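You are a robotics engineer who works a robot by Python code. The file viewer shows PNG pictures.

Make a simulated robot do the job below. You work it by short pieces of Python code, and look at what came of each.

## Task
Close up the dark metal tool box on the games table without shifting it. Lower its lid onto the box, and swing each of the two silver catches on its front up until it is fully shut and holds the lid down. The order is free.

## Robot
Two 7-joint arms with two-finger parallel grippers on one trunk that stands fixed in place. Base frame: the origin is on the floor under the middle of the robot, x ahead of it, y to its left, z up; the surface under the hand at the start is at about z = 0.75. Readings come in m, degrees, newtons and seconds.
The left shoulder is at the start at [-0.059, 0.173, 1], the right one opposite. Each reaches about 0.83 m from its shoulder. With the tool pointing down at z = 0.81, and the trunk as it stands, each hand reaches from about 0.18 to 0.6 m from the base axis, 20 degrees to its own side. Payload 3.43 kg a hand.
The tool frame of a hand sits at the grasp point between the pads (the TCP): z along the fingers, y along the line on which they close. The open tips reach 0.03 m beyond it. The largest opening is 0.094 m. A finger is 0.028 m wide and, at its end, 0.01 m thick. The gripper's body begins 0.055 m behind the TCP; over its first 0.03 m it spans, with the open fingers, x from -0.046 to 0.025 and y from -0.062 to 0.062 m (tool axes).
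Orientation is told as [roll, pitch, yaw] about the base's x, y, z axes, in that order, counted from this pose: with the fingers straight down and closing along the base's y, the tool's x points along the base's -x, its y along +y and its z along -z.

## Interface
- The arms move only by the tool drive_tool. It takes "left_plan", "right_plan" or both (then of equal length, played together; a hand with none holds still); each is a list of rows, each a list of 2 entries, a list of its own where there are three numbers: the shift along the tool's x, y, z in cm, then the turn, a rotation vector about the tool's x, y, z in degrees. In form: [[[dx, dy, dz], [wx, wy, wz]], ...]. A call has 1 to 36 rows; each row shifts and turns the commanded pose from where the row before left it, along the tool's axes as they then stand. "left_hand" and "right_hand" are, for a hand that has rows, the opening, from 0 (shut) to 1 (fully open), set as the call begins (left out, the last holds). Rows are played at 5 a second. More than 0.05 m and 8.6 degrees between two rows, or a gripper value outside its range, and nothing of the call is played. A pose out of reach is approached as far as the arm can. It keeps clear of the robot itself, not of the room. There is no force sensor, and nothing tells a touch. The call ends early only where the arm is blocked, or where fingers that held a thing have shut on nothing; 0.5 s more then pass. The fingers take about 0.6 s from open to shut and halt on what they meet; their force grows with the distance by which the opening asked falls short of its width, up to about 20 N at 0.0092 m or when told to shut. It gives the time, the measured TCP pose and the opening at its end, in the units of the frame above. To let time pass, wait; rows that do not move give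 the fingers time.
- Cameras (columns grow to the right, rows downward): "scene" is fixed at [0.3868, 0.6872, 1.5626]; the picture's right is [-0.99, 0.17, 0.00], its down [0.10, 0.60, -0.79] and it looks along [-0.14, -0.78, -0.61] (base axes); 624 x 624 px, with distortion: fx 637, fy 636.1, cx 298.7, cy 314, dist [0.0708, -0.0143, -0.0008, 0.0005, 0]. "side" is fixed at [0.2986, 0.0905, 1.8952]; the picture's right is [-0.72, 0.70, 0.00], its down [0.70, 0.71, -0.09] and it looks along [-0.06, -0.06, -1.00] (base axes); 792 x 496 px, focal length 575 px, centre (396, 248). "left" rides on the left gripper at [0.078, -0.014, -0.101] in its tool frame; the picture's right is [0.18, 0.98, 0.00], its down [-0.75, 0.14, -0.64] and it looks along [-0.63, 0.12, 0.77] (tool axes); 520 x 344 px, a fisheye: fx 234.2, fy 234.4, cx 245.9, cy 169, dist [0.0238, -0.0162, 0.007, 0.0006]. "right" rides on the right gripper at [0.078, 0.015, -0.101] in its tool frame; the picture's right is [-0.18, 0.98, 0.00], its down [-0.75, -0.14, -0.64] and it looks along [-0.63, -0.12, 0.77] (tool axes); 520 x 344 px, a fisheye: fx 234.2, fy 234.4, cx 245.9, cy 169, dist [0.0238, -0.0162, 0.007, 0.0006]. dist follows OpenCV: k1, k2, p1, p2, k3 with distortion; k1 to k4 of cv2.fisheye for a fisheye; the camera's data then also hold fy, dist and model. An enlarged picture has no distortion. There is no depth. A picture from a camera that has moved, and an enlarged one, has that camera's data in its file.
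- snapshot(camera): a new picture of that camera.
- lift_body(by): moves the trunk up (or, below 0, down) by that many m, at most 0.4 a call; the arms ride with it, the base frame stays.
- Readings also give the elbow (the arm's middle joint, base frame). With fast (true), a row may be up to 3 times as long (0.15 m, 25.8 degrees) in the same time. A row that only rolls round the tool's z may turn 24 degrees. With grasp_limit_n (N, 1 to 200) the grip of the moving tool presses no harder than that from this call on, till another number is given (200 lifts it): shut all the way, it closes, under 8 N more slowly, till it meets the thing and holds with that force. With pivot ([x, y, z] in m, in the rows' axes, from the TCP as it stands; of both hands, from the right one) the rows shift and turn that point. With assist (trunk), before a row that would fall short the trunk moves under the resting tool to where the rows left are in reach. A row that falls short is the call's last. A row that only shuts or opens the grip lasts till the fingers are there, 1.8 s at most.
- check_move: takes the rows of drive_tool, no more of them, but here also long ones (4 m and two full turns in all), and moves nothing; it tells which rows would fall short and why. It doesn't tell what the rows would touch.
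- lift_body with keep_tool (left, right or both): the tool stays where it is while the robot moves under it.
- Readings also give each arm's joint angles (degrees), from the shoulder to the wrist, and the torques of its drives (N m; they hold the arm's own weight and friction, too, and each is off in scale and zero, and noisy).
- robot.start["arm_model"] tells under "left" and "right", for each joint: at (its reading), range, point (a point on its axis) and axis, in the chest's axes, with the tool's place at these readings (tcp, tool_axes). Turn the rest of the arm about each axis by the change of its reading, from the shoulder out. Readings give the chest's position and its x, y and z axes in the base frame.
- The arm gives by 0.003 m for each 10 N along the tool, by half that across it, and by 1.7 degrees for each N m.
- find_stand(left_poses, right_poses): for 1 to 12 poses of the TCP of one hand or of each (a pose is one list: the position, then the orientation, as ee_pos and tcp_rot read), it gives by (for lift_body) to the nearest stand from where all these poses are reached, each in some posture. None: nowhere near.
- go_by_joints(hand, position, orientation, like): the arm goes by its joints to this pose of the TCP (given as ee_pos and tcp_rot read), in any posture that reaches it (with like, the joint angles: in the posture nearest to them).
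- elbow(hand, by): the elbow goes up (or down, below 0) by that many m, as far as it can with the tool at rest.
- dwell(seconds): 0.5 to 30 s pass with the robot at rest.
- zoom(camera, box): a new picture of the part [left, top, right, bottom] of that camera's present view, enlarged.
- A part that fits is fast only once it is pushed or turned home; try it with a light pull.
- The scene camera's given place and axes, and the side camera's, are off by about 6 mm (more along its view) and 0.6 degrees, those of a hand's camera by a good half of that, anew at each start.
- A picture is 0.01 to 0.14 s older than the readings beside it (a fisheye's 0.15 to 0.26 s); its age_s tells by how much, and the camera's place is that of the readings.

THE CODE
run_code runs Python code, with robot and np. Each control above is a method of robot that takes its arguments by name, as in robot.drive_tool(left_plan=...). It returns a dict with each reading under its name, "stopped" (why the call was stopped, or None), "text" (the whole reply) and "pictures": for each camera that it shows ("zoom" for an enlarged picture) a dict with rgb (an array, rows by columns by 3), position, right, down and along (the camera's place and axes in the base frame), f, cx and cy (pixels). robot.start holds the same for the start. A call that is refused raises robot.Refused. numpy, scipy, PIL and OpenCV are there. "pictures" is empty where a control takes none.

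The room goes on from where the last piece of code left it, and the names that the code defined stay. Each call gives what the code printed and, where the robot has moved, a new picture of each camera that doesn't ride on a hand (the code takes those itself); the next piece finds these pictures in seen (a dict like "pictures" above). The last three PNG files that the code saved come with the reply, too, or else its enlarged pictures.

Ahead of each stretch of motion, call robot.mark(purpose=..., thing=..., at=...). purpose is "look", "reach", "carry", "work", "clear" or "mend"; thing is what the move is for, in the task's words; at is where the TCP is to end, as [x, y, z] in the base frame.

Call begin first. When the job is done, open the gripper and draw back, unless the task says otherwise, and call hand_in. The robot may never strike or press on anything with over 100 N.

Request:
begin()

```text
The code runs in /workdir/runs/start0.
clock: 0.0
left_ee_pos: [0.2227, 0.1981, 1.1941]
left_tcp_rot: [0.0, 0.0, 0.0]
left_gripper_width: 0.0943
left_joint angles: [29.3, -17.8, 41.0, 89.9, -9.7, 98.8, 7.4]
left_joint torques: [-1.21, -5.36, 2.01, -3.79, 0.01, 0.11, 0.02]
left_elbow: [-0.0651, 0.2282, 1.3179]
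right_ee_pos: [0.2954, -0.032, 1.1943]
right_tcp_rot: [0.0, -0.2, 0.1]
right_gripper_width: 0.0942
right_joint angles: [-85.5, 23.8, -63.8, 68.5, -0.5, 100.5, 22.1]
right_joint torques: [-3.63, -4.37, 0.22, -5.44, 0.02, 0.05, 0.03]
right_elbow: [0.0296, -0.1397, 1.3122]
trunk travel left (down, up): [-0.277, 0.059]
chest position: [-0.0886, 0.0, 1.0045]
chest axes: [[0.9893, 0.0, -0.1458], [0.0, 1.0, 0.0], [0.1458, 0.0, 0.9893]]
at 0 s; pictures: scene, side
```

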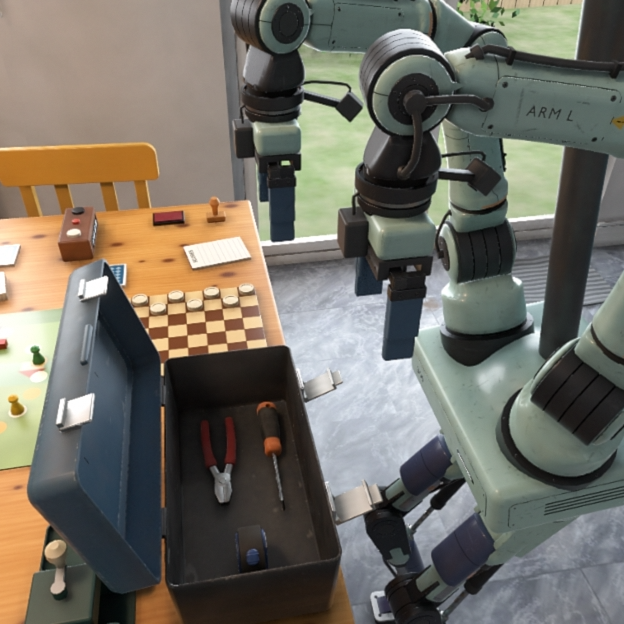

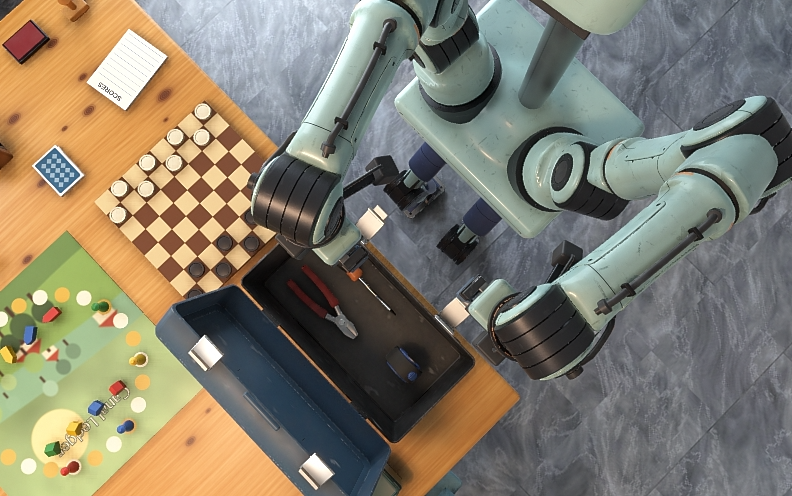

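```python
from PIL import Image
import json
print(robot.start.keys())
print(json.dumps(robot.start['arm_model'],default=lambda o: np.round(o,4).tolist()))
def save(p,name,scale=1):
    im=Image.fromarray(np.asarray(p['rgb']).astype(np.uint8))
    if scale!=1: im=im.resize((int(im.width*scale),int(im.height*scale)),Image.LANCZOS)
    im.save(name)
def cam(p): return {k:v for k,v in p.items() if k!='rgb'}
for k,p in robot.start['pictures'].items(): print(k,cam(p))
z1=robot.zoom(camera='scene',box=[0,240,400,624])['pictures']['zoom']; print(cam(z1), z1['rgb'].shape)
z2=robot.zoom(camera='side',box=[140,170,520,496])['pictures']['zoom']; print(cam(z2), z2['rgb'].shape)
save(z1,'z1.png');save(z2,'z2.png')
```

```text
dict_keys(['stopped', 'text', 'clock', 'left_ee_pos', 'left_tcp_rot', 'left_gripper_width', 'left_joint angles', 'left_joint torques', 'left_elbow', 'right_ee_pos', 'right_tcp_rot', 'right_gripper_width', 'right_joint angles', 'right_joint torques', 'right_elbow', 'trunk travel left (down, up)', 'chest position', 'chest axes', 'pictures', 'arm_model'])
{"left": {"at": [29.28, -17.81, 40.96, 89.89, -9.65, 98.78, 7.4], "range": [[-129.0, 129.0], [-84.0, 118.0], [-147.0, 147.0], [2.0, 147.0], [-164.0, 164.0], [-115.0, 115.0], [-172.0, 172.0]], "point": [[0.03, 0.1192, -0.1485], [0.03, 0.1734, 0.0], [0.0042, 0.1914, 0.0915], [-0.0224, 0.2289, 0.3153], [0.0583, 0.2234, 0.3768], [0.25, 0.1976, 0.4364], [0.2602, 0.1976, 0.3671]], "axis": [[0.0, 0.3429, 0.9394], [-0.4891, 0.8193, -0.2991], [0.2667, -0.186, -0.9457], [0.175, 0.9742, -0.1422], [-0.9473, 0.1272, -0.2942], [0.1275, 0.9917, 0.0183], [-0.146, 0.0005, 0.9893]], "slides": [false, false, false, false, false, false, false], "tcp": [0.2799, 0.1975, 0.2336], "tool_axes": [[-0.9893, -0.0001, -0.146], [0.0, 1.0, -0.0005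], [0.146, -0.0005, -0.9893]]}, "right": {"at": [-85.53, 23.79, -63.81, 68.51, -0.53, 100.54, 22.07], "range": [[-129.0, 129.0], [-84.0, 118.0], [-147.0, 147.0], [2.0, 147.0], [-164.0, 164.0], [-115.0, 115.0], [-172.0, 172.0]], "point": [[0.03, -0.1192, -0.1485], [0.03, -0.1734, 0.0], [0.033, -0.1673, 0.0965], [0.073, -0.1396, 0.3197], [0.1452, -0.107, 0.3834], [0.3219, -0.0319, 0.4474], [0.3323, -0.032, 0.3782]], "axis": [[0.0, 0.3429, -0.9394], [-0.997, 0.0733, 0.0267], [0.0315, 0.0639, 0.9975], [-0.3759, 0.9254, -0.0475], [0.8733, 0.3709, 0.316], [-0.373, 0.9261, -0.0562], [0.1484, -0.0002, -0.9889]], "slides": [false, false, false, false, false, false, false], "tcp": [0.3523, -0.032, 0.2446], "tool_axes": [[-0.9889, -0.0016, -0.1484], [-0.0015, 1.0, -0.0004], [0.1484, -0.0002, -0.9889]]}}
scene {'position': array([0.3868, 0.6872, 1.5626]), 'right': array([-0.9851,  0.1722,  0.    ]), 'down': array([ 0.1046,  0.5984, -0.7943]), 'along': array([-0.1368, -0.7824, -0.6075]), 'f': 637.0, 'cx': 298.7, 'cy': 314.0, 'fy': 636.1, 'dist': array([ 0.0708, -0.0143, -0.0008,  0.0005,  0.    ]), 'model': 'radial', 'age_s': 0.083}
right {'position': array([ 0.2168, -0.0185,  1.2937]), 'right': array([1.835e-01, 9.830e-01, 3.000e-04]), 'down': array([ 0.7514, -0.1404,  0.6447]), 'along': array([ 0.6339, -0.1181, -0.7644]), 'f': 234.2, 'cx': 245.9, 'cy': 169.0, 'fy': 234.4, 'dist': array([ 0.0238, -0.0162,  0.007 ,  0.0006]), 'model': 'fisheye', 'age_s': 0.176}
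left {'position': array([0.1446, 0.1839, 1.2931]), 'right': array([-0.1849,  0.9828, -0.0023]), 'down': array([0.7531, 0.1432, 0.6421]), 'along': array([ 0.6314,  0.1169, -0.7666]), 'f': 234.2, 'cx': 245.9, 'cy': 169.0, 'fy': 234.4, 'dist': array([ 0.0238, -0.0162,  0.007 ,  0.0006]), 'model': 'fisheye', 'age_s': 0.19}
side {'position': array([0.2986, 0.0905, 1.8952]), 'right': array([-0.7152,  0.6989,  0.    ]), 'down': array([ 0.6961,  0.7124, -0.0888]), 'along': array([-0.062 , -0.0635, -0.9961]), 'f': 575.2, 'cx': 396.0, 'cy': 248.0, 'age_s': 0.102}
{'position': array([0.3868, 0.6872, 1.5626]), 'right': array([-0.9851,  0.1722,  0.    ]), 'down': array([ 0.1046,  0.5984, -0.7943]), 'along': array([-0.1368, -0.7824, -0.6075]), 'f': 1005.4, 'cx': 464.5, 'cy': 129.1, 'age_s': 0.083} (624, 624, 3)
{'position': array([0.2986, 0.0905, 1.8952]), 'right': array([-0.7152,  0.6989,  0.    ]), 'down': array([ 0.6961,  0.7124, -0.0888]), 'along': array([-0.062 , -0.0635, -0.9961]), 'f': 875.1, 'cx': 496.4, 'cy': 118.7, 'age_s': 0.102} (496, 792, 3)
at 0 s; pictures: z1.png, z2.png
```

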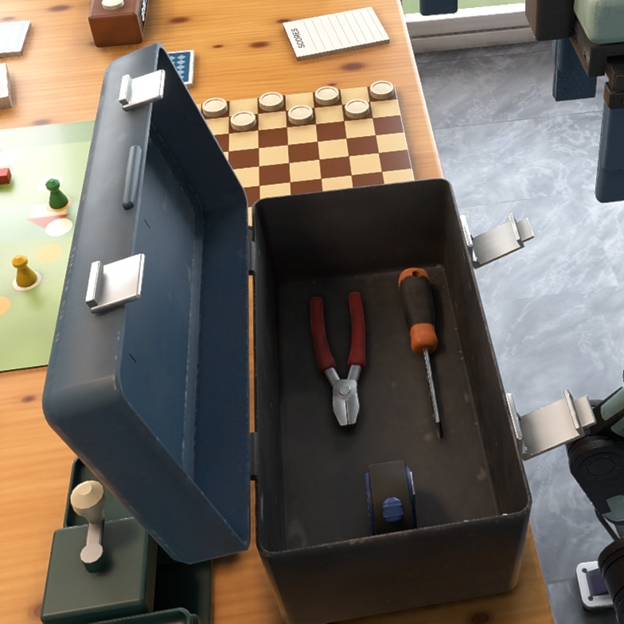

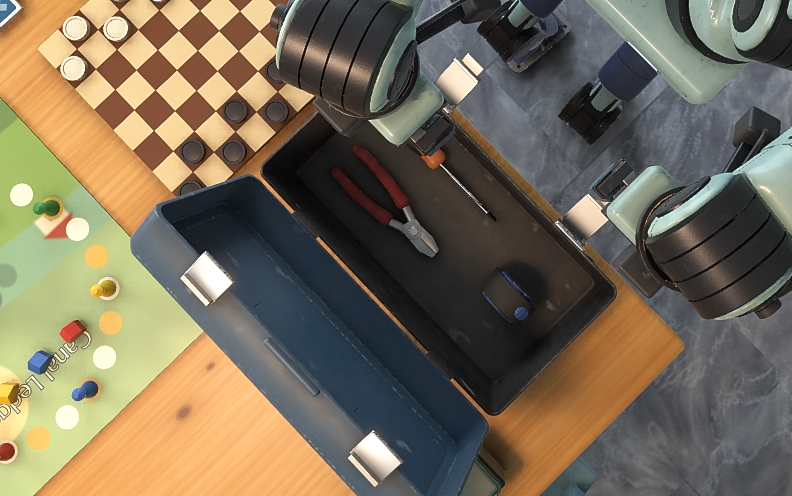

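```python
za=robot.zoom(camera='scene',box=[280,345,380,425])['pictures']['zoom']
zb=robot.zoom(camera='scene',box=[305,460,405,545])['pictures']['zoom']
L0=robot.snapshot(camera='left')['pictures']['left']
R0=robot.snapshot(camera='right')['pictures']['right']
print(cam(za),cam(zb))
save(za,'za.png');save(zb,'zb.png')
Image.fromarray(np.vstack([L0['rgb'],R0['rgb']])).resize((1040,1376),Image.LANCZOS).save('h.png')
```

```text
{'position': array([0.3868, 0.6872, 1.5626]), 'right': array([-0.9851,  0.1722,  0.    ]), 'down': array([ 0.1046,  0.5984, -0.7943]), 'along': array([-0.1368, -0.7824, -0.6075]), 'f': 3980.3, 'cx': 116.9, 'cy': -131.7, 'age_s': 0.083} {'position': array([0.3868, 0.6872, 1.5626]), 'right': array([-0.9851,  0.1722,  0.    ]), 'down': array([ 0.1046,  0.5984, -0.7943]), 'along': array([-0.1368, -0.7824, -0.6075]), 'f': 3996.7, 'cx': -39.3, 'cy': -864.2, 'age_s': 0.083}
at 0 s; pictures: za.png, zb.png, h.png
```

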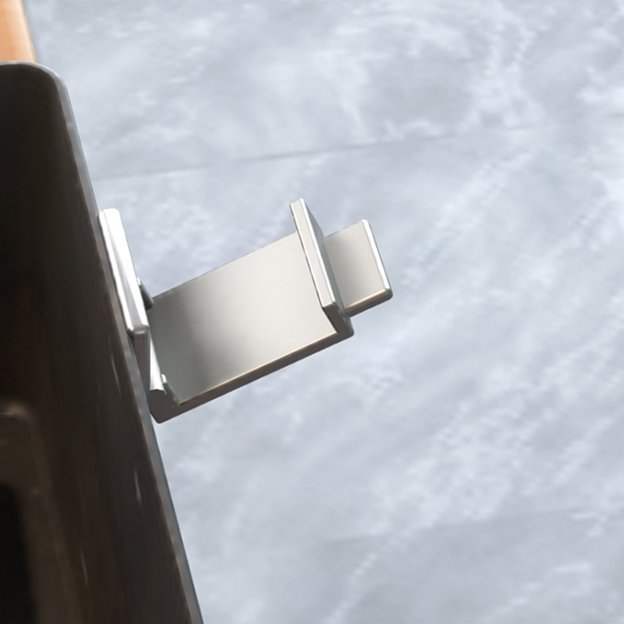

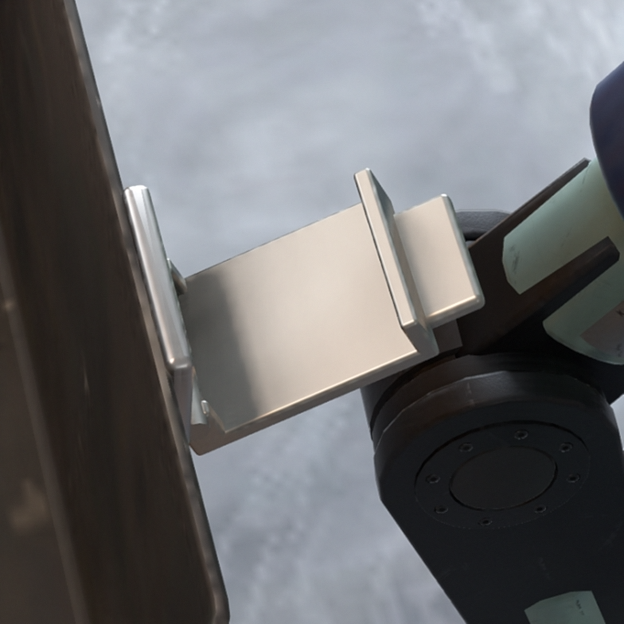

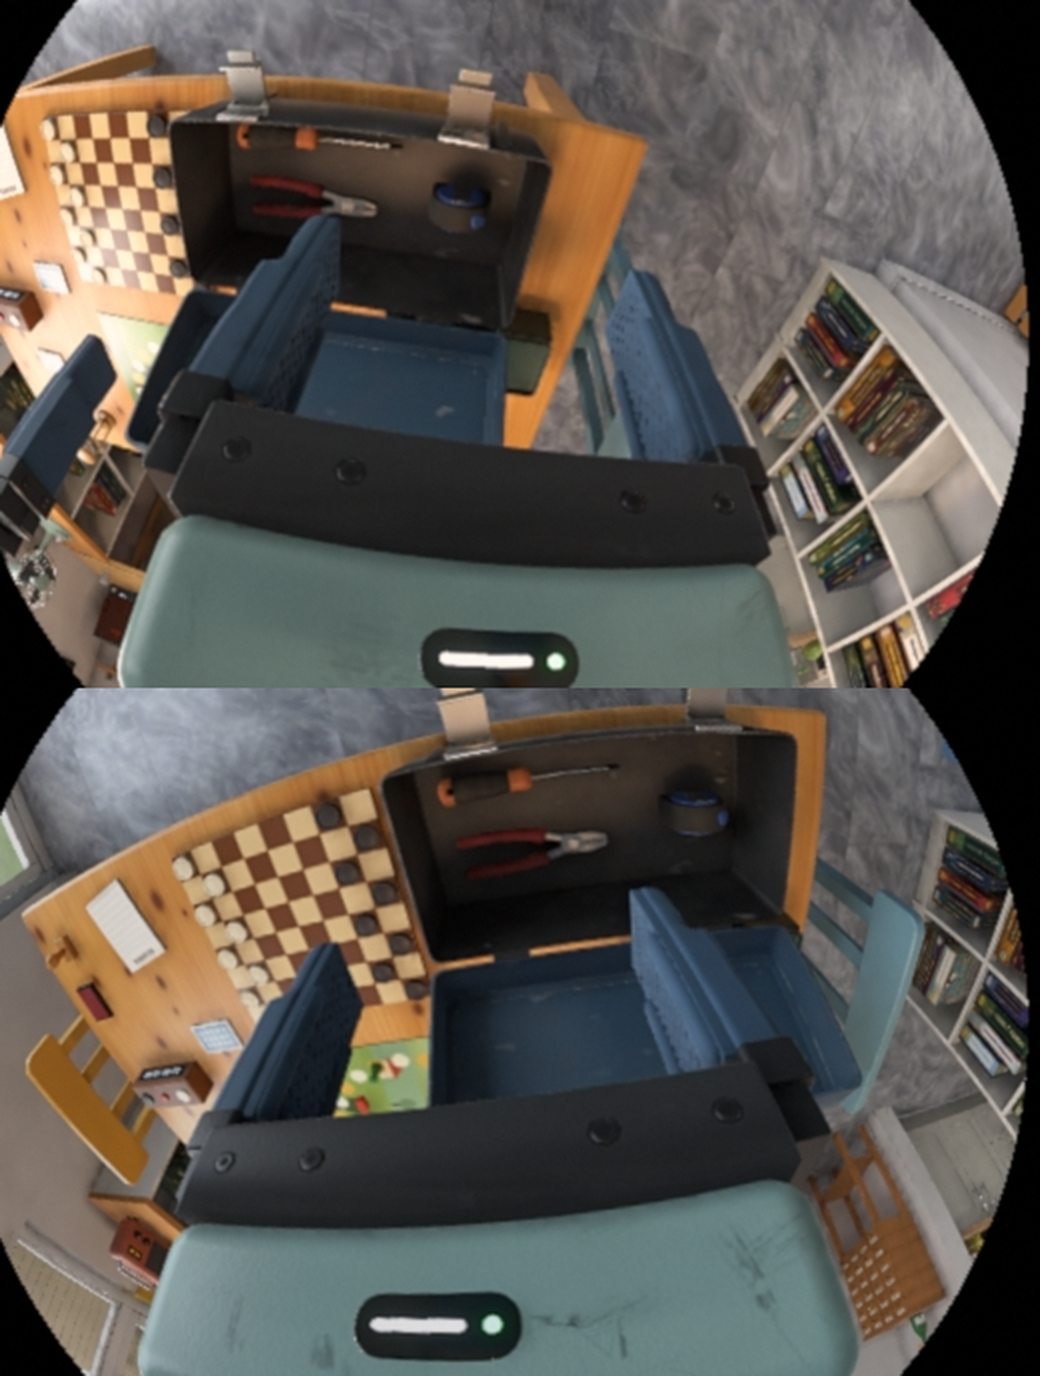

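```python
sa=robot.zoom(camera='side',box=[330,190,440,260])['pictures']['zoom']
sb=robot.zoom(camera='side',box=[410,275,520,345])['pictures']['zoom']
sc=robot.zoom(camera='side',box=[140,260,330,400])['pictures']['zoom']
print(cam(sa),cam(sb),cam(sc))
save(sa,'sa.png');save(sb,'sb.png');save(sc,'sc.png')
```

```text
{'position': array([0.2986, 0.0905, 1.8952]), 'right': array([-0.7152,  0.6989,  0.    ]), 'down': array([ 0.6961,  0.7124, -0.0888]), 'along': array([-0.062 , -0.0635, -0.9961]), 'f': 4075.4, 'cx': 473.9, 'cy': 411.0, 'age_s': 0.102} {'position': array([0.2986, 0.0905, 1.8952]), 'right': array([-0.7152,  0.6989,  0.    ]), 'down': array([ 0.6961,  0.7124, -0.0888]), 'along': array([-0.062 , -0.0635, -0.9961]), 'f': 4075.4, 'cx': -92.9, 'cy': -191.3, 'age_s': 0.102} {'position': array([0.2986, 0.0905, 1.8952]), 'right': array([-0.7152,  0.6989,  0.    ]), 'down': array([ 0.6961,  0.7124, -0.0888]), 'along': array([-0.062 , -0.0635, -0.9961]), 'f': 2037.7, 'cx': 966.4, 'cy': -42.5, 'age_s': 0.102}
at 0 s; pictures: sa.png, sb.png, sc.png
```

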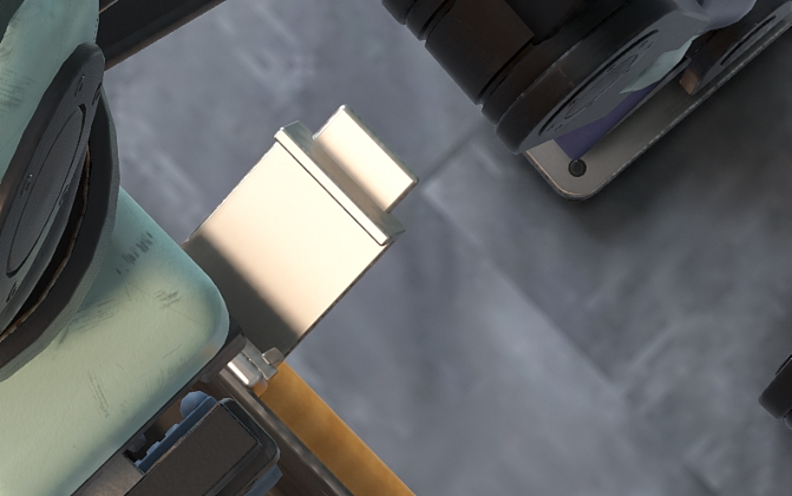

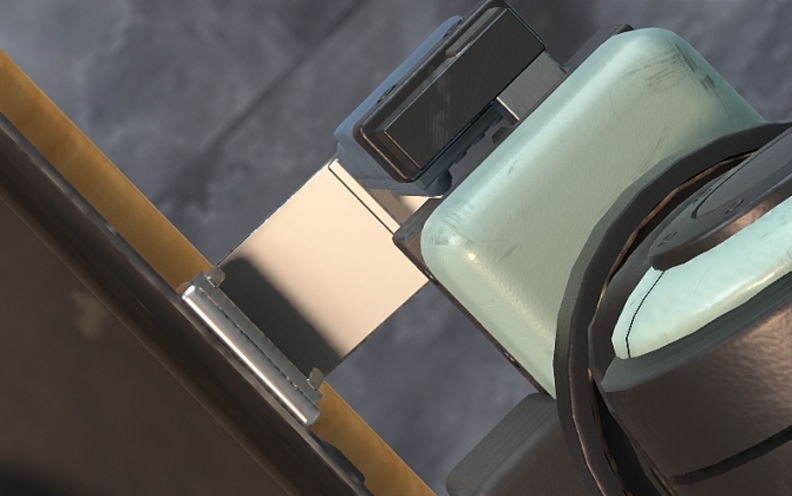

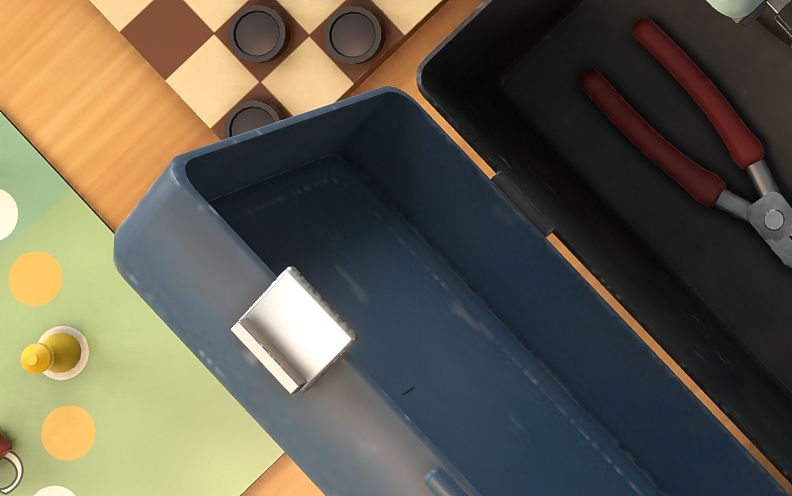

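```python
zc=robot.zoom(camera='scene',box=[20,250,220,450])['pictures']['zoom']
zd=robot.zoom(camera='scene',box=[10,380,250,620])['pictures']['zoom']
sd=robot.zoom(camera='side',box=[230,340,490,496])['pictures']['zoom']
print(cam(zc),cam(zd),cam(sd))
save(zc,'zc.png');save(zd,'zd.png');save(sd,'sd.png')
```

```text
{'position': array([0.3868, 0.6872, 1.5626]), 'right': array([-0.9851,  0.1722,  0.    ]), 'down': array([ 0.1046,  0.5984, -0.7943]), 'along': array([-0.1368, -0.7824, -0.6075]), 'f': 1991.0, 'cx': 864.8, 'cy': 199.8, 'age_s': 0.083} {'position': array([0.3868, 0.6872, 1.5626]), 'right': array([-0.9851,  0.1722,  0.    ]), 'down': array([ 0.1046,  0.5984, -0.7943]), 'along': array([-0.1368, -0.7824, -0.6075]), 'f': 1678.3, 'cx': 750.4, 'cy': -172.0, 'age_s': 0.083} {'position': array([0.2986, 0.0905, 1.8952]), 'right': array([-0.7152,  0.6989,  0.    ]), 'down': array([ 0.6961,  0.7124, -0.0888]), 'along': array([-0.062 , -0.0635, -0.9961]), 'f': 1752.0, 'cx': 505.7, 'cy': -259.4, 'age_s': 0.102}
at 0 s; pictures: zc.png, zd.png, sd.png
```

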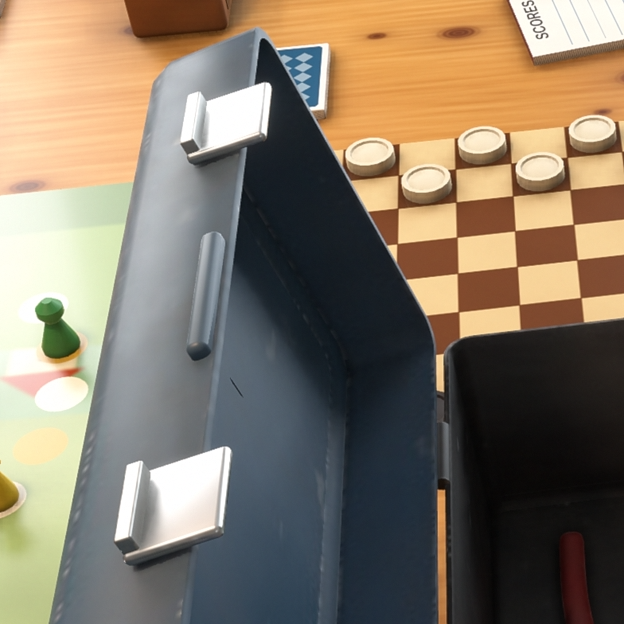

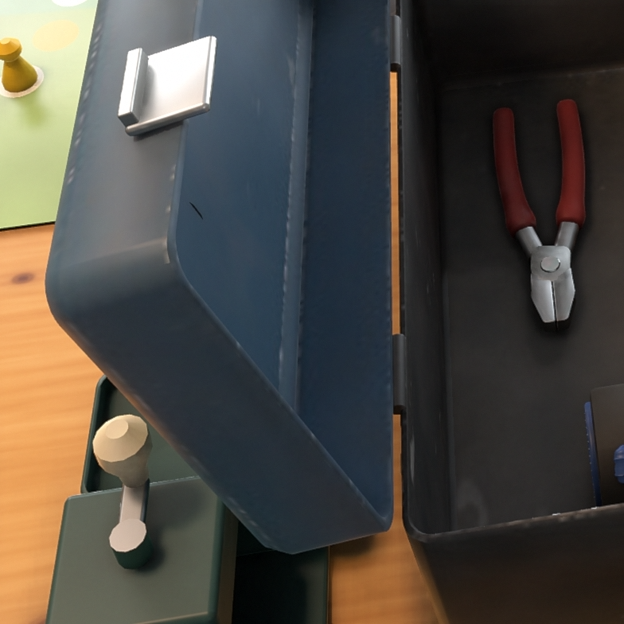

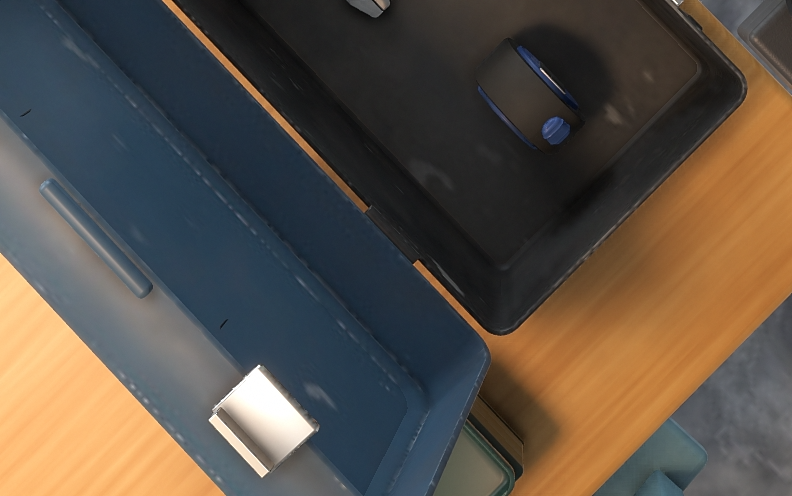

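```python
import cv2
np.set_printoptions(precision=4,suppress=True,linewidth=150)
def ray(p,u,v):
    fy=p.get('fy',p['f'])
    K=np.array([[p['f'],0,p['cx']],[0,fy,p['cy']],[0,0,1.]])
    pt=np.array([[[u,v]]],float)
    if p.get('model')=='fisheye': x,y=cv2.fisheye.undistortPoints(pt,K,np.array(p['dist'],float))[0,0]
    elif p.get('model')=='radial': x,y=cv2.undistortPoints(pt,K,np.array(p['dist'],float))[0,0]
    else: x,y=(u-p['cx'])/p['f'],(v-p['cy'])/fy
    d=x*np.array(p['right'])+y*np.array(p['down'])+np.array(p['along'])
    return np.array(p['position'],float),d/np.linalg.norm(d)
def proj(p,X):
    X=np.atleast_2d(X).astype(float)
    d=X-np.array(p['position'])
    c=np.stack([d@p['right'],d@p['down'],d@p['along']],1)
    fy=p.get('fy',p['f'])
    K=np.array([[p['f'],0,p['cx']],[0,fy,p['cy']],[0,0,1.]])
    if p.get('model')=='fisheye': return cv2.fisheye.projectPoints(c[None],np.zeros(3),np.zeros(3),K,np.array(p['dist'],float))[0][0]
    D=np.array(p['dist'],float) if p.get('model')=='radial' else np.zeros(5)
    return cv2.projectPoints(c,np.zeros(3),np.zeros(3),K,D)[0][:,0]
def tri(*obs):
    A=np.zeros((3,3));b=np.zeros(3);rs=[]
    for p,u,v in obs:
        o,d=ray(p,u,v);M=np.eye(3)-np.outer(d,d);A+=M;b+=M@o;rs.append((o,M))
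    X=np.linalg.solve(A,b)
    return X,np.array([np.linalg.norm(M@(X-o)) for o,M in rs])
def onz(p,u,v,z):
    o,d=ray(p,u,v);return o+d*(z-o[2])/d[2]
pts={
'catchR tab -y':[(za,365,221),(sa,344,105)],
'catchR tab +y':[(za,391,291),(sa,417,180)],
'catchR hook top -y':[(za,297,202),(sa,281,131)],
'catchR hook top +y':[(za,330,306),(sa,387,241)],
'catchR base top +y':[(za,138,329),(sa,260,387)],
'catchL base top -y':[(zb,136,188),(sb,190,291)],
'catchL base top +y':[(zb,180,365),(sb,312,417)],
'catchL hook top -y':[(zb,362,172),(sb,334,162)],
'keepR lower -y':[(zc,269,85),(sc,291,268)],
'keepR lower +y':[(zc,265,137),(sc,355,338)],
'keepR lip -y':[(zc,189,95),(sc,232,328)],
'keepR lip +y':[(zc,181,143),(sc,293,392)],
'keepL lower -y':[(zc,229,449),(sd,260,365)],
'keepL lower +y':[(zc,222,530),(sd,319,428)],
'keepL lip -y':[(zc,128,464),(sd,209,420)],
'keepL lip +y':[(zc,115,542),(sd,263,477)],
'grip -y':[(zc,213,235),(sd,46,183)],
'grip +y':[(zc,198,352),(sd,148,293)],
'box backR':[(zc,451,345),(sc,420,76)],
'box backL':[(zd,412,532),(sd,500,333)],
'box frontL':[(z1,526,508),(sd,745,90)],
'hingeL +y':[(zd,399,412),(sd,415,262)],
'hingeL -y':[(zd,398,335),(sd,368,207)],
'hingeR +y':[(zc,443,487),(sc,550,234)],
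'hingeR -y':[(zc,441,423),(sc,495,175)],
'lid frontR rim':[(zc,259,30),(sc,178,160)],
'plier pivot':[(zd,550,264),(sc,773,219)],
'draught':[(z1,215,105),(z2,73,68)],
}
P={}
for k,o in pts.items():
    P[k],e=tri(*o);print(k,P[k],e)
```

```text
catchR tab -y [ 0.1978 -0.0535  0.8646] [0.0056 0.0056]
catchR tab +y [ 0.1976 -0.0265  0.865 ] [0.006 0.006]
catchR hook top -y [ 0.2145 -0.0594  0.8686] [0.0054 0.0054]
catchR hook top +y [ 0.2146 -0.0203  0.8684] [0.0057 0.0057]
catchR base top +y [ 0.264  -0.0158  0.8731] [0.0053 0.0053]
catchL base top -y [0.2631 0.1622 0.8694] [0.0058 0.0058]
catchL base top +y [0.2632 0.2059 0.8678] [0.0059 0.0059]
catchL hook top -y [0.2144 0.165  0.8673] [0.0059 0.0059]
keepR lower -y [ 0.5213 -0.0599  1.0805] [0.004 0.004]
keepR lower +y [ 0.5215 -0.0222  1.0795] [0.0046 0.0046]
keepR lip -y [ 0.5545 -0.0591  1.0797] [0.0036 0.0036]
keepR lip +y [ 0.5545 -0.024   1.0791] [0.0034 0.0034]
keepL lower -y [0.5218 0.1638 1.0785] [0.0042 0.0042]
keepL lower +y [0.5215 0.2025 1.0788] [0.0045 0.0045]
keepL lip -y [0.5552 0.1651 1.0784] [0.004 0.004]
keepL lip +y [0.5554 0.2004 1.0772] [0.0039 0.0039]
grip -y [0.5375 0.0366 1.0754] [0.0036 0.0036]
grip +y [0.5379 0.1052 1.0741] [0.0039 0.0039]
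box backR [ 0.4697 -0.1244  0.8662] [0.0038 0.0038]
box backL [0.4701 0.2665 0.865 ] [0.0049 0.0049]
box frontL [0.2718 0.268  0.8683] [0.0058 0.0058]
hingeL +y [0.4763 0.2041 0.8644] [0.0059 0.0059]
hingeL -y [0.4749 0.1626 0.8667] [0.0047 0.0047]
hingeR +y [ 0.4758 -0.0211  0.8657] [0.0051 0.0051]
hingeR -y [ 0.4753 -0.0611  0.8705] [0.0044 0.0044]
lid frontR rim [ 0.5302 -0.126   1.0676] [0.0021 0.0021]
plier pivot [0.4002 0.0479 0.7604] [0.0056 0.0056]
draught [ 0.542  -0.3881  0.8156] [0.0215 0.0215]
at 0 s; pictures: none, as the robot has not moved
```

```python
la=robot.zoom(camera='left',box=[70,10,190,90])['pictures']['zoom']
lb=robot.zoom(camera='left',box=[190,20,330,110])['pictures']['zoom']
ra=robot.zoom(camera='right',box=[170,0,420,160])['pictures']['zoom']
for p in (la,lb,ra): print(cam(p),p['rgb'].shape)
save(la,'la.png',2);save(lb,'lb.png',2);save(ra,'ra.png',2)
```

```text
{'position': array([0.1446, 0.1839, 1.2931]), 'right': array([-0.1849,  0.9828, -0.0023]), 'down': array([0.7531, 0.1432, 0.6421]), 'along': array([ 0.6314,  0.1169, -0.7666]), 'f': 580.3, 'cx': 666.1, 'cy': 664.1, 'age_s': 0.19} (520, 520, 3)
{'position': array([0.1446, 0.1839, 1.2931]), 'right': array([-0.1849,  0.9828, -0.0023]), 'down': array([0.7531, 0.1432, 0.6421]), 'along': array([ 0.6314,  0.1169, -0.7666]), 'f': 727.3, 'cx': 203.9, 'cy': 633.1, 'age_s': 0.19} (520, 520, 3)
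{'position': array([ 0.2168, -0.0185,  1.2937]), 'right': array([0.1835, 0.983 , 0.0003]), 'down': array([ 0.7514, -0.1404,  0.6447]), 'along': array([ 0.6339, -0.1181, -0.7644]), 'f': 330.2, 'cx': 134.4, 'cy': 453.2, 'age_s': 0.176} (520, 520, 3)
at 0 s; pictures: la.png, lb.png, ra.png
```

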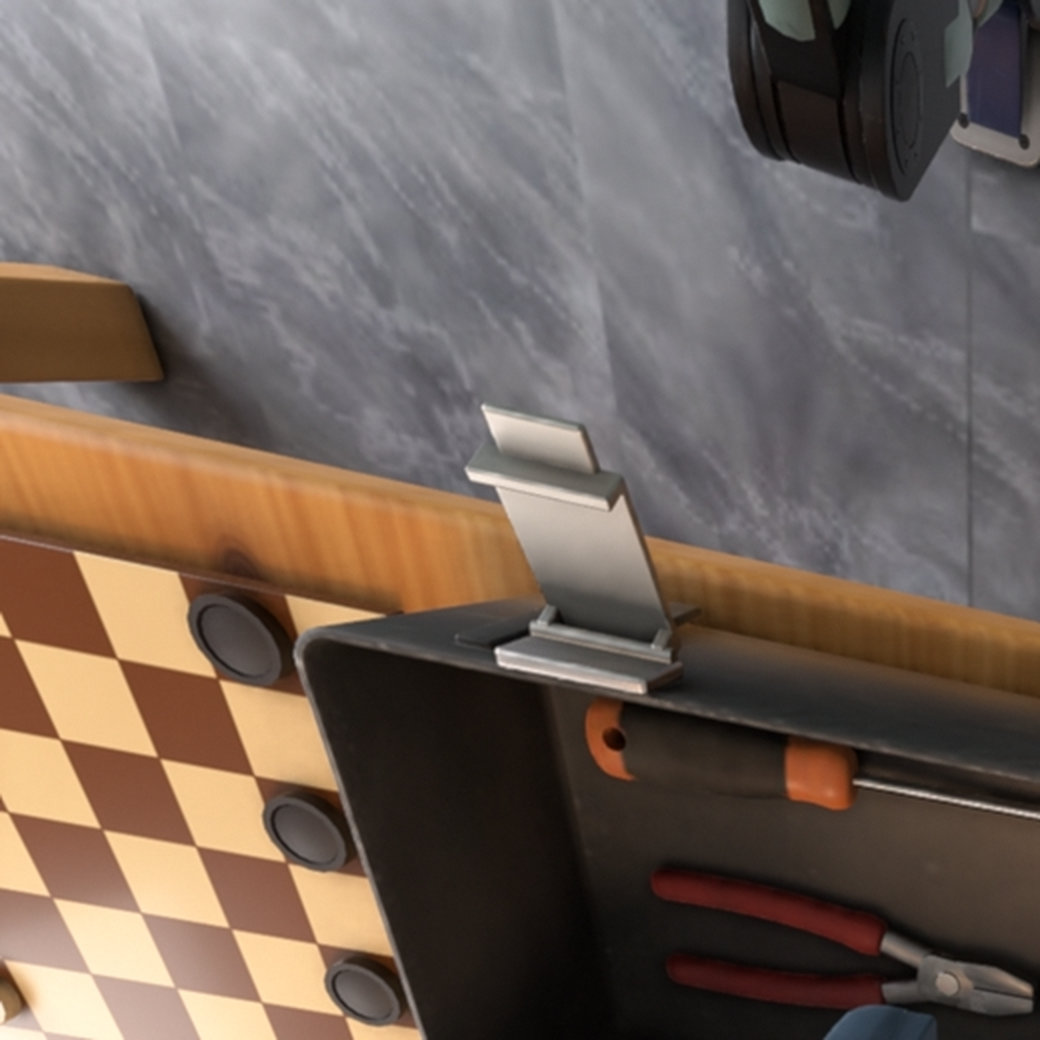

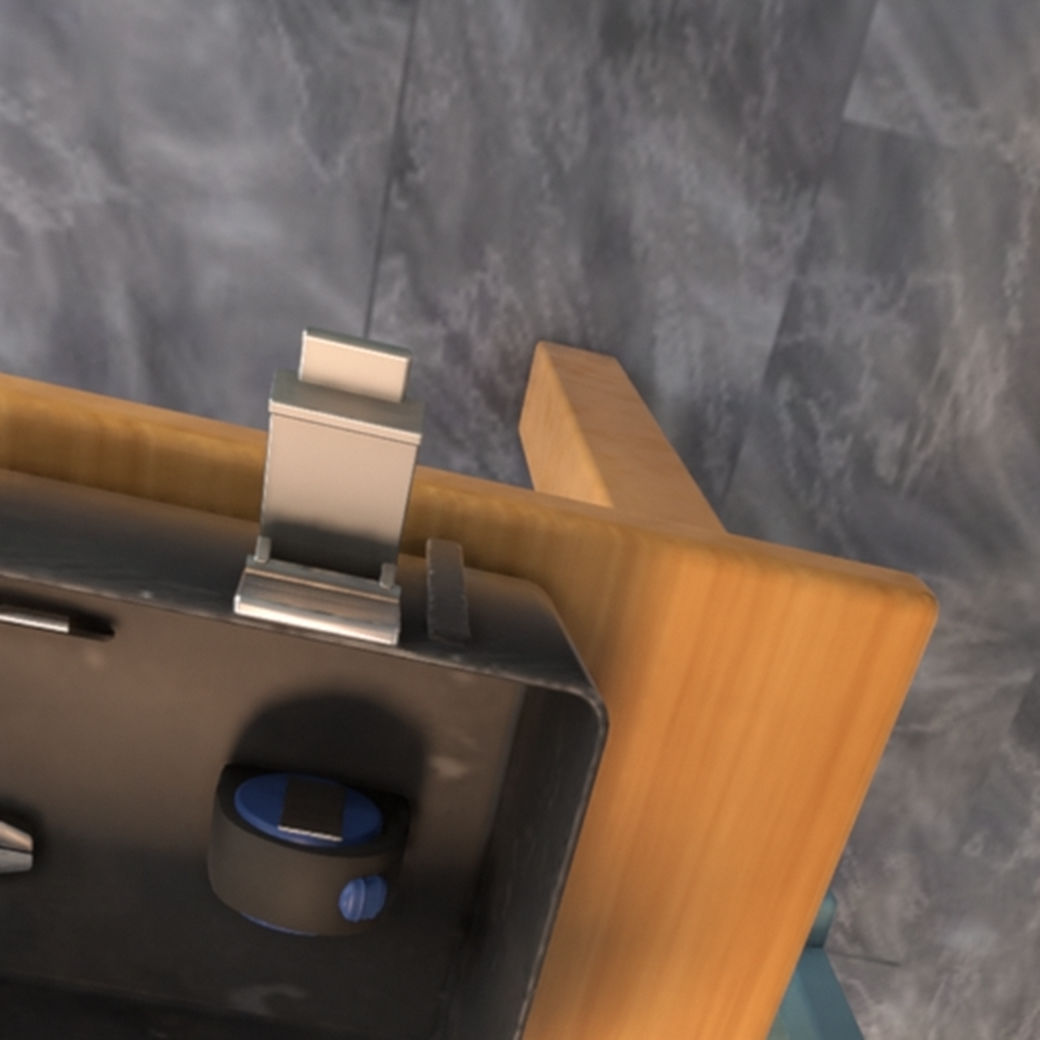

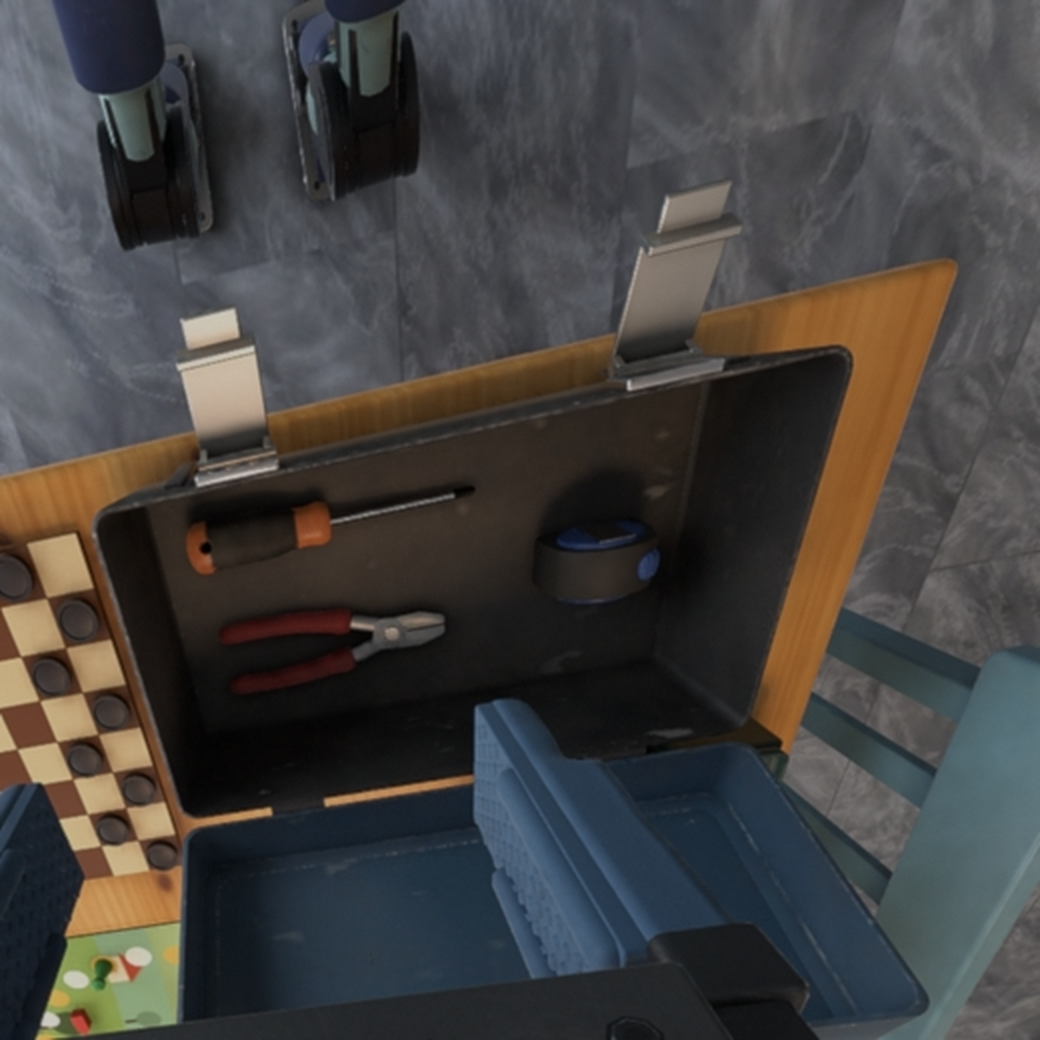

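```python
zf=robot.zoom(camera='scene',box=[325,245,450,370])['pictures']['zoom']
zg=robot.zoom(camera='scene',box=[220,135,335,250])['pictures']['zoom']
zh=robot.zoom(camera='scene',box=[200,0,570,370])['pictures']['zoom']
for p in (zf,zg): print(cam(p),p['rgb'].shape)
save(zf,'zf.png');save(zg,'zg.png');save(zh,'zh.png')
```

```text
{'position': array([0.3868, 0.6872, 1.5626]), 'right': array([-0.9851,  0.1722,  0.    ]), 'down': array([ 0.1046,  0.5984, -0.7943]), 'along': array([-0.1368, -0.7824, -0.6075]), 'f': 3180.1, 'cx': -129.7, 'cy': 344.3, 'age_s': 0.083} (624, 624, 3)
{'position': array([0.3868, 0.6872, 1.5626]), 'right': array([-0.9851,  0.1722,  0.    ]), 'down': array([ 0.1046,  0.5984, -0.7943]), 'along': array([-0.1368, -0.7824, -0.6075]), 'f': 3462.1, 'cx': 427.1, 'cy': 969.8, 'age_s': 0.083} (624, 624, 3)
at 0 s; pictures: zf.png, zg.png, zh.png
```

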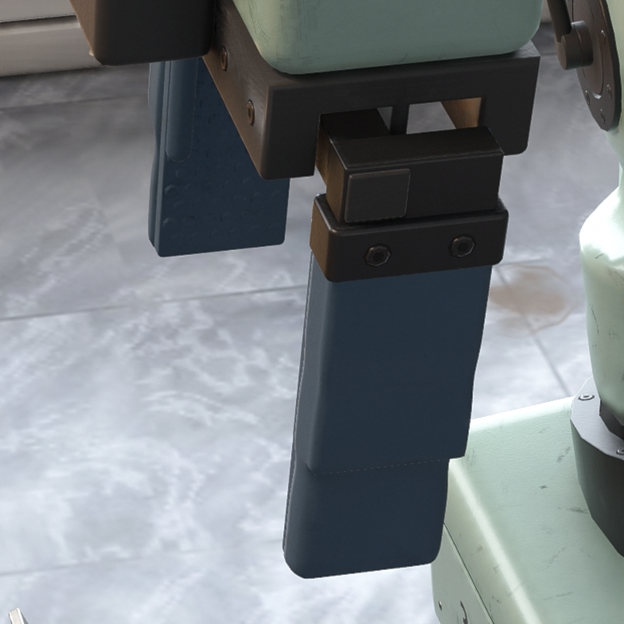

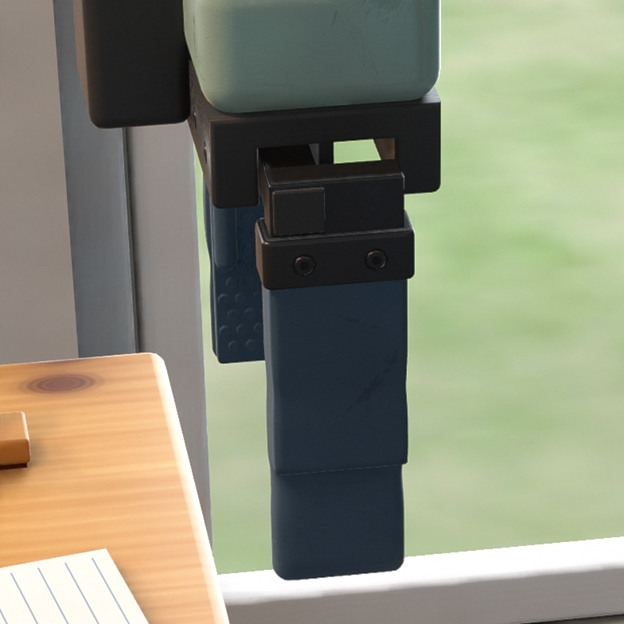

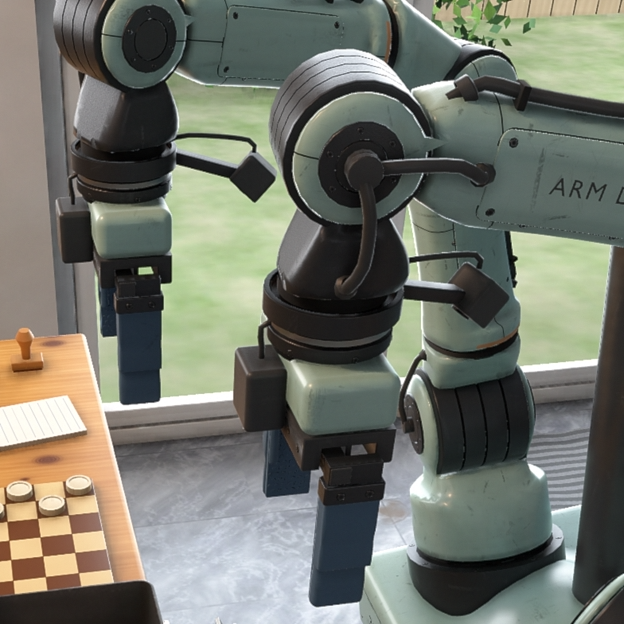

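```python
from scipy.optimize import least_squares
from scipy.spatial.transform import Rotation as Rot
for p in (z1,za,zb,zc,zd,zf,zg,zh): p['name']='scene'
for p in (z2,sa,sb,sc,sd): p['name']='side'
for p in (L0,la,lb): p['name']='left'
for p in (R0,ra): p['name']='right'
pts.pop('draught',None)
h=lambda p,u,v:(p,u/2,v/2)
pts['catchR tab -y']+= [h(la,484,408),h(ra,181,320)]
pts['catchR tab +y']+= [h(la,582,427),h(ra,235,309)]
pts['catchR hook top -y']+= [h(la,468,474),h(ra,178,366)]
pts['catchR hook top +y']+= [h(la,609,503),h(ra,255,349)]
pts['catchR base top +y']+= [h(la,644,687),h(ra,277,465)]
pts['catchR base top -y']= [(za,110,211),h(la,498,658),h(ra,196,481)]
pts['catchL base top -y']+= [h(lb,236,605),h(ra,627,385)]
pts['catchL base top +y']+= [h(lb,397,635),h(ra,723,365)]
pts['catchL hook top -y']+= [h(lb,270,407),h(ra,649,250)]
pts['catchL hook top +y']= [(zb,409,323),h(lb,421,438),h(ra,741,229)]
pts['catchL tab -y']= [(zb,445,196),h(lb,305,332),h(ra,667,197)]
pts['catchL tab +y']= [(zb,481,297),h(lb,410,354),h(ra,731,182)]
pts['plier pivot']+= [h(la,949,985),h(ra,392,633)]
pts['box frontL']+= [h(lb,601,703),h(ra,847,351)]
pts['box frontR']= [(za,55,70),h(la,301,638),h(ra,98,513)]
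pts['box backR']+= [h(ra,187,813)]
pts['hingeR +y']+= [h(ra,325,803)]
pts['hingeR -y']+= [h(ra,272,811)]
pts['lid frontL rim']=[(zd,173,255),h(ra,924,1005)]
pts['table corner']=[(z2,685,346),h(lb,934,592),h(ra,956,262)]
pts['catchL ear +y']=[(zb,205,403),(sb,316,374),h(lb,388,573),h(ra,691,345)]
pts['catchL ear -y']=[(sb,217,274),h(lb,262,548),h(ra,619,361)]
pts['catchR ear +y']=[(za,163,377),(sa,273,355),h(la,661,636),h(ra,266,443)]
pts['catchL plate end +y']=[(zb,437,351),h(lb,424,404),h(ra,731,214)]
pts['catchR plate end +y']=[(za,353,332),(sa,404,232),h(la,624,477)]
known=[((zf,222,250),[0.2227,0.1511,1.1641]),((zf,366,571),[0.2227,0.2545,1.1645]),((zg,339,575),[0.2955,0.0245,1.1647]),((zg,218,362),[0.3085,-0.079,1.1643]),
 (h(ra,476,706),[0.2955-0.013,0.015,1.1643]),(h(L0,338,217),[0.2097,0.1511,1.1641]),(h(L0,634,272),[0.2097,0.2451,1.1641]),(h(R0,338,944-688),[0.2825,-0.079,1.1643])]
names=['scene','side','left','right']
def corr(p,c=None):
    if c is None: c=CC[p['name']]
    q=dict(p);A=np.stack([p['right'],p['down'],p['along']],1)
    q['position']=np.array(p['position'])+A@c[:3]
    A2=A@Rot.from_rotvec(c[3:]).as_matrix()
    q['right'],q['down'],q['along']=A2.T
    return q
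keys=list(pts)
def res(x):
    C={n:x[6*i:6*i+6] for i,n in enumerate(names)};r=[]
    for n in names:
        s=1 if n in('scene','side') else .55
        r+=list(C[n][:3]/(np.array([.004,.004,.007])*s))+list(C[n][3:]/(np.radians(.4)*s))
    for j,k in enumerate(keys):
        X=x[24+3*j:27+3*j]
        sg=.002 if k.startswith(('box','lid','table','hinge','grip')) else .0008
        for p,u,v in pts[k]:
            o,d=ray(corr(p,C[p['name']]),u,v);r+=list(np.cross(X-o,d)/sg)
    for (p,u,v),X in known:
        o,d=ray(corr(p,C[p['name']]),u,v);r+=list(np.cross(np.array(X)-o,d)/.0012)
    return np.array(r)
x0=np.concatenate([np.zeros(24)]+[tri(*pts[k])[0] for k in keys])
s=least_squares(res,x0,loss='soft_l1',x_scale=.003,max_nfev=25)
CC={n:s.x[6*i:6*i+6] for i,n in enumerate(names)}
for n in names: print(n,CC[n][:3],np.degrees(CC[n][3:]))
def tric(*obs): return tri(*[(corr(p),u,v) for p,u,v in obs])
for k in sorted(keys):
    P[k],e=tric(*pts[k]);print(k,P[k],e)
print(res(s.x)[-24:].reshape(-1,3)*1.2)
```

```text
scene [-0.0036 -0.003   0.0091] [-0.0638 -0.146   0.372 ]
side [ 0.0021 -0.0026  0.0018] [ 0.068   0.006  -0.0435]
left [ 0.0019 -0.0018 -0.0011] [ 0.0698  0.0096 -0.2687]
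right [ 0.0026  0.0017 -0.0001] [ 0.107  -0.0021  0.0796]
box backL [0.4695 0.2636 0.8722] [0.0005 0.0005]
box backR [ 0.4691 -0.1252  0.8696] [0.0013 0.0007 0.0007]
box frontL [0.2724 0.2641 0.8709] [0.001  0.0009 0.0001 0.0015]
box frontR [ 0.2692 -0.1217  0.874 ] [0.0012 0.0016 0.0007]
catchL base top +y [0.2648 0.2035 0.873 ] [0.0002 0.0008 0.0002 0.0006]
catchL base top -y [0.2647 0.1592 0.8727] [0.0003 0.0004 0.0007 0.0004]
catchL ear +y [0.2562 0.1983 0.8495] [0.0015 0.0006 0.0011 0.0001]
catchL ear -y [0.2559 0.163  0.8488] [0.0001 0.0001 0.0001]
catchL hook top +y [0.2165 0.201  0.8712] [0.0001 0.0002 0.0001]
catchL hook top -y [0.2163 0.162  0.8706] [0.0003 0.0002 0.0009 0.0005]
catchL plate end +y [0.2103 0.2009 0.8603] [0.0006 0.0006 0.    ]
catchL tab +y [0.1996 0.1948 0.8674] [0.0004 0.0001 0.0004]
catchL tab -y [0.1997 0.1683 0.8667] [0.0003 0.0004 0.0001]
catchR base top +y [ 0.2648 -0.0191  0.874 ] [0.0002 0.0014 0.0006 0.0009]
catchR base top -y [ 0.2643 -0.0642  0.8729] [0.0003 0.0004 0.0003]
catchR ear +y [ 0.2562 -0.0243  0.8495] [0.0019 0.0003 0.002  0.0003]
catchR hook top +y [ 0.216  -0.0223  0.8705] [0.0001 0.0001 0.0003 0.0004]
catchR hook top -y [ 0.2159 -0.0612  0.8709] [0.0003 0.0001 0.0004 0.0003]
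catchR plate end +y [ 0.2101 -0.0219  0.8605] [0.0004 0.0006 0.0004]
catchR tab +y [ 0.1993 -0.0287  0.8664] [0.0006 0.0002 0.0005 0.0009]
catchR tab -y [ 0.1994 -0.0554  0.8664] [0.     0.0001 0.0002 0.0001]
grip +y [0.536  0.1042 1.0783] [0.0001 0.0001]
grip -y [0.5358 0.036  1.0791] [0.0003 0.0003]
hingeL +y [0.4757 0.2017 0.8711] [0.0006 0.0006]
hingeL -y [0.4743 0.1606 0.8731] [0.0005 0.0005]
hingeR +y [ 0.4757 -0.0216  0.8722] [0.0011 0.0005 0.0014]
hingeR -y [ 0.4748 -0.0615  0.8755] [0.0004 0.0005 0.0001]
keepL lip +y [0.5532 0.1988 1.0823] [0.0001 0.0001]
keepL lip -y [0.553  0.1638 1.0831] [0.0001 0.0001]
keepL lower +y [0.5196 0.2007 1.0835] [0.0004 0.0004]
keepL lower -y [0.5201 0.1624 1.0829] [0.0001 0.0001]
keepR lip +y [ 0.5527 -0.0243  1.0826] [0.0003 0.0003]
keepR lip -y [ 0.5527 -0.0593  1.0829] [0.0001 0.0001]
keepR lower +y [ 0.52   -0.0227  1.0826] [0.0007 0.0007]
keepR lower -y [ 0.5199 -0.0602  1.0834] [0.0002 0.0002]
lid frontL rim [0.5285 0.2624 1.0723] [0.0007 0.0007]
lid frontR rim [ 0.5287 -0.1261  1.0705] [0.0016 0.0016]
plier pivot [0.4007 0.047  0.767 ] [0.0001 0.0007 0.0003 0.0005]
table corner [0.2534 0.3951 0.7442] [0.001  0.0024 0.0014]
[[-0.2894  0.1271 -0.0477]
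 [ 0.4482 -0.1457 -0.0325]
 [ 0.7017 -0.2333  0.2202]
 [-0.1163 -0.4064  0.8019]
 [ 0.5249  1.0444  0.5065]
 [-1.6372  0.4168 -0.9706]
 [ 0.5016 -1.0263 -0.2128]
 [-0.4875  0.196  -0.3333]]
at 0 s; pictures: none, as the robot has not moved
```

```python
from PIL import ImageDraw
HX,HZ=0.475,0.872
def lidpt(al,a,n,y):
    al=np.radians(al)
    return np.array([HX-a*np.cos(al)+n*np.sin(al),y,HZ+a*np.sin(al)+n*np.cos(al)])
def overlay(p,lines,name,scale=1.5):
    im=Image.fromarray(np.asarray(p['rgb']).astype(np.uint8));im=im.resize((int(im.width*scale),int(im.height*scale)),Image.LANCZOS)
    d=ImageDraw.Draw(im)
    for L,c in lines:
        uv=proj(corr(p),np.array(L))*scale
        d.line([tuple(q) for q in uv],fill=c,width=1)
    im.save(name)
def lidlines(al,D=0.055,A0=0.003,A1=0.209,y0=-0.129,y1=0.268):
    Ls=[]
    for n,c in ((0,'red'),(D,'yellow')):
        Ls.append(([lidpt(al,a,n,y) for a,y in ((A0,y0),(A1,y0),(A1,y1),(A0,y1),(A0,y0))],c))
    for a in (A0,A1):
        for y in (y0,y1): Ls.append(([lidpt(al,a,0,y),lidpt(al,a,D,y)],'lime'))
    return Ls
box=[([[.268,-.129,.872],[.472,-.129,.872],[.472,.268,.872],[.268,.268,.872],[.268,-.129,.872]],'cyan')]
overlay(z1,lidlines(105)+box,'o1.png',1.8);overlay(z2,lidlines(105)+box,'o2.png');overlay(sc,lidlines(105)+box,'o3.png')
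```

```text
at 0 s; pictures: o1.png, o2.png, o3.png
```

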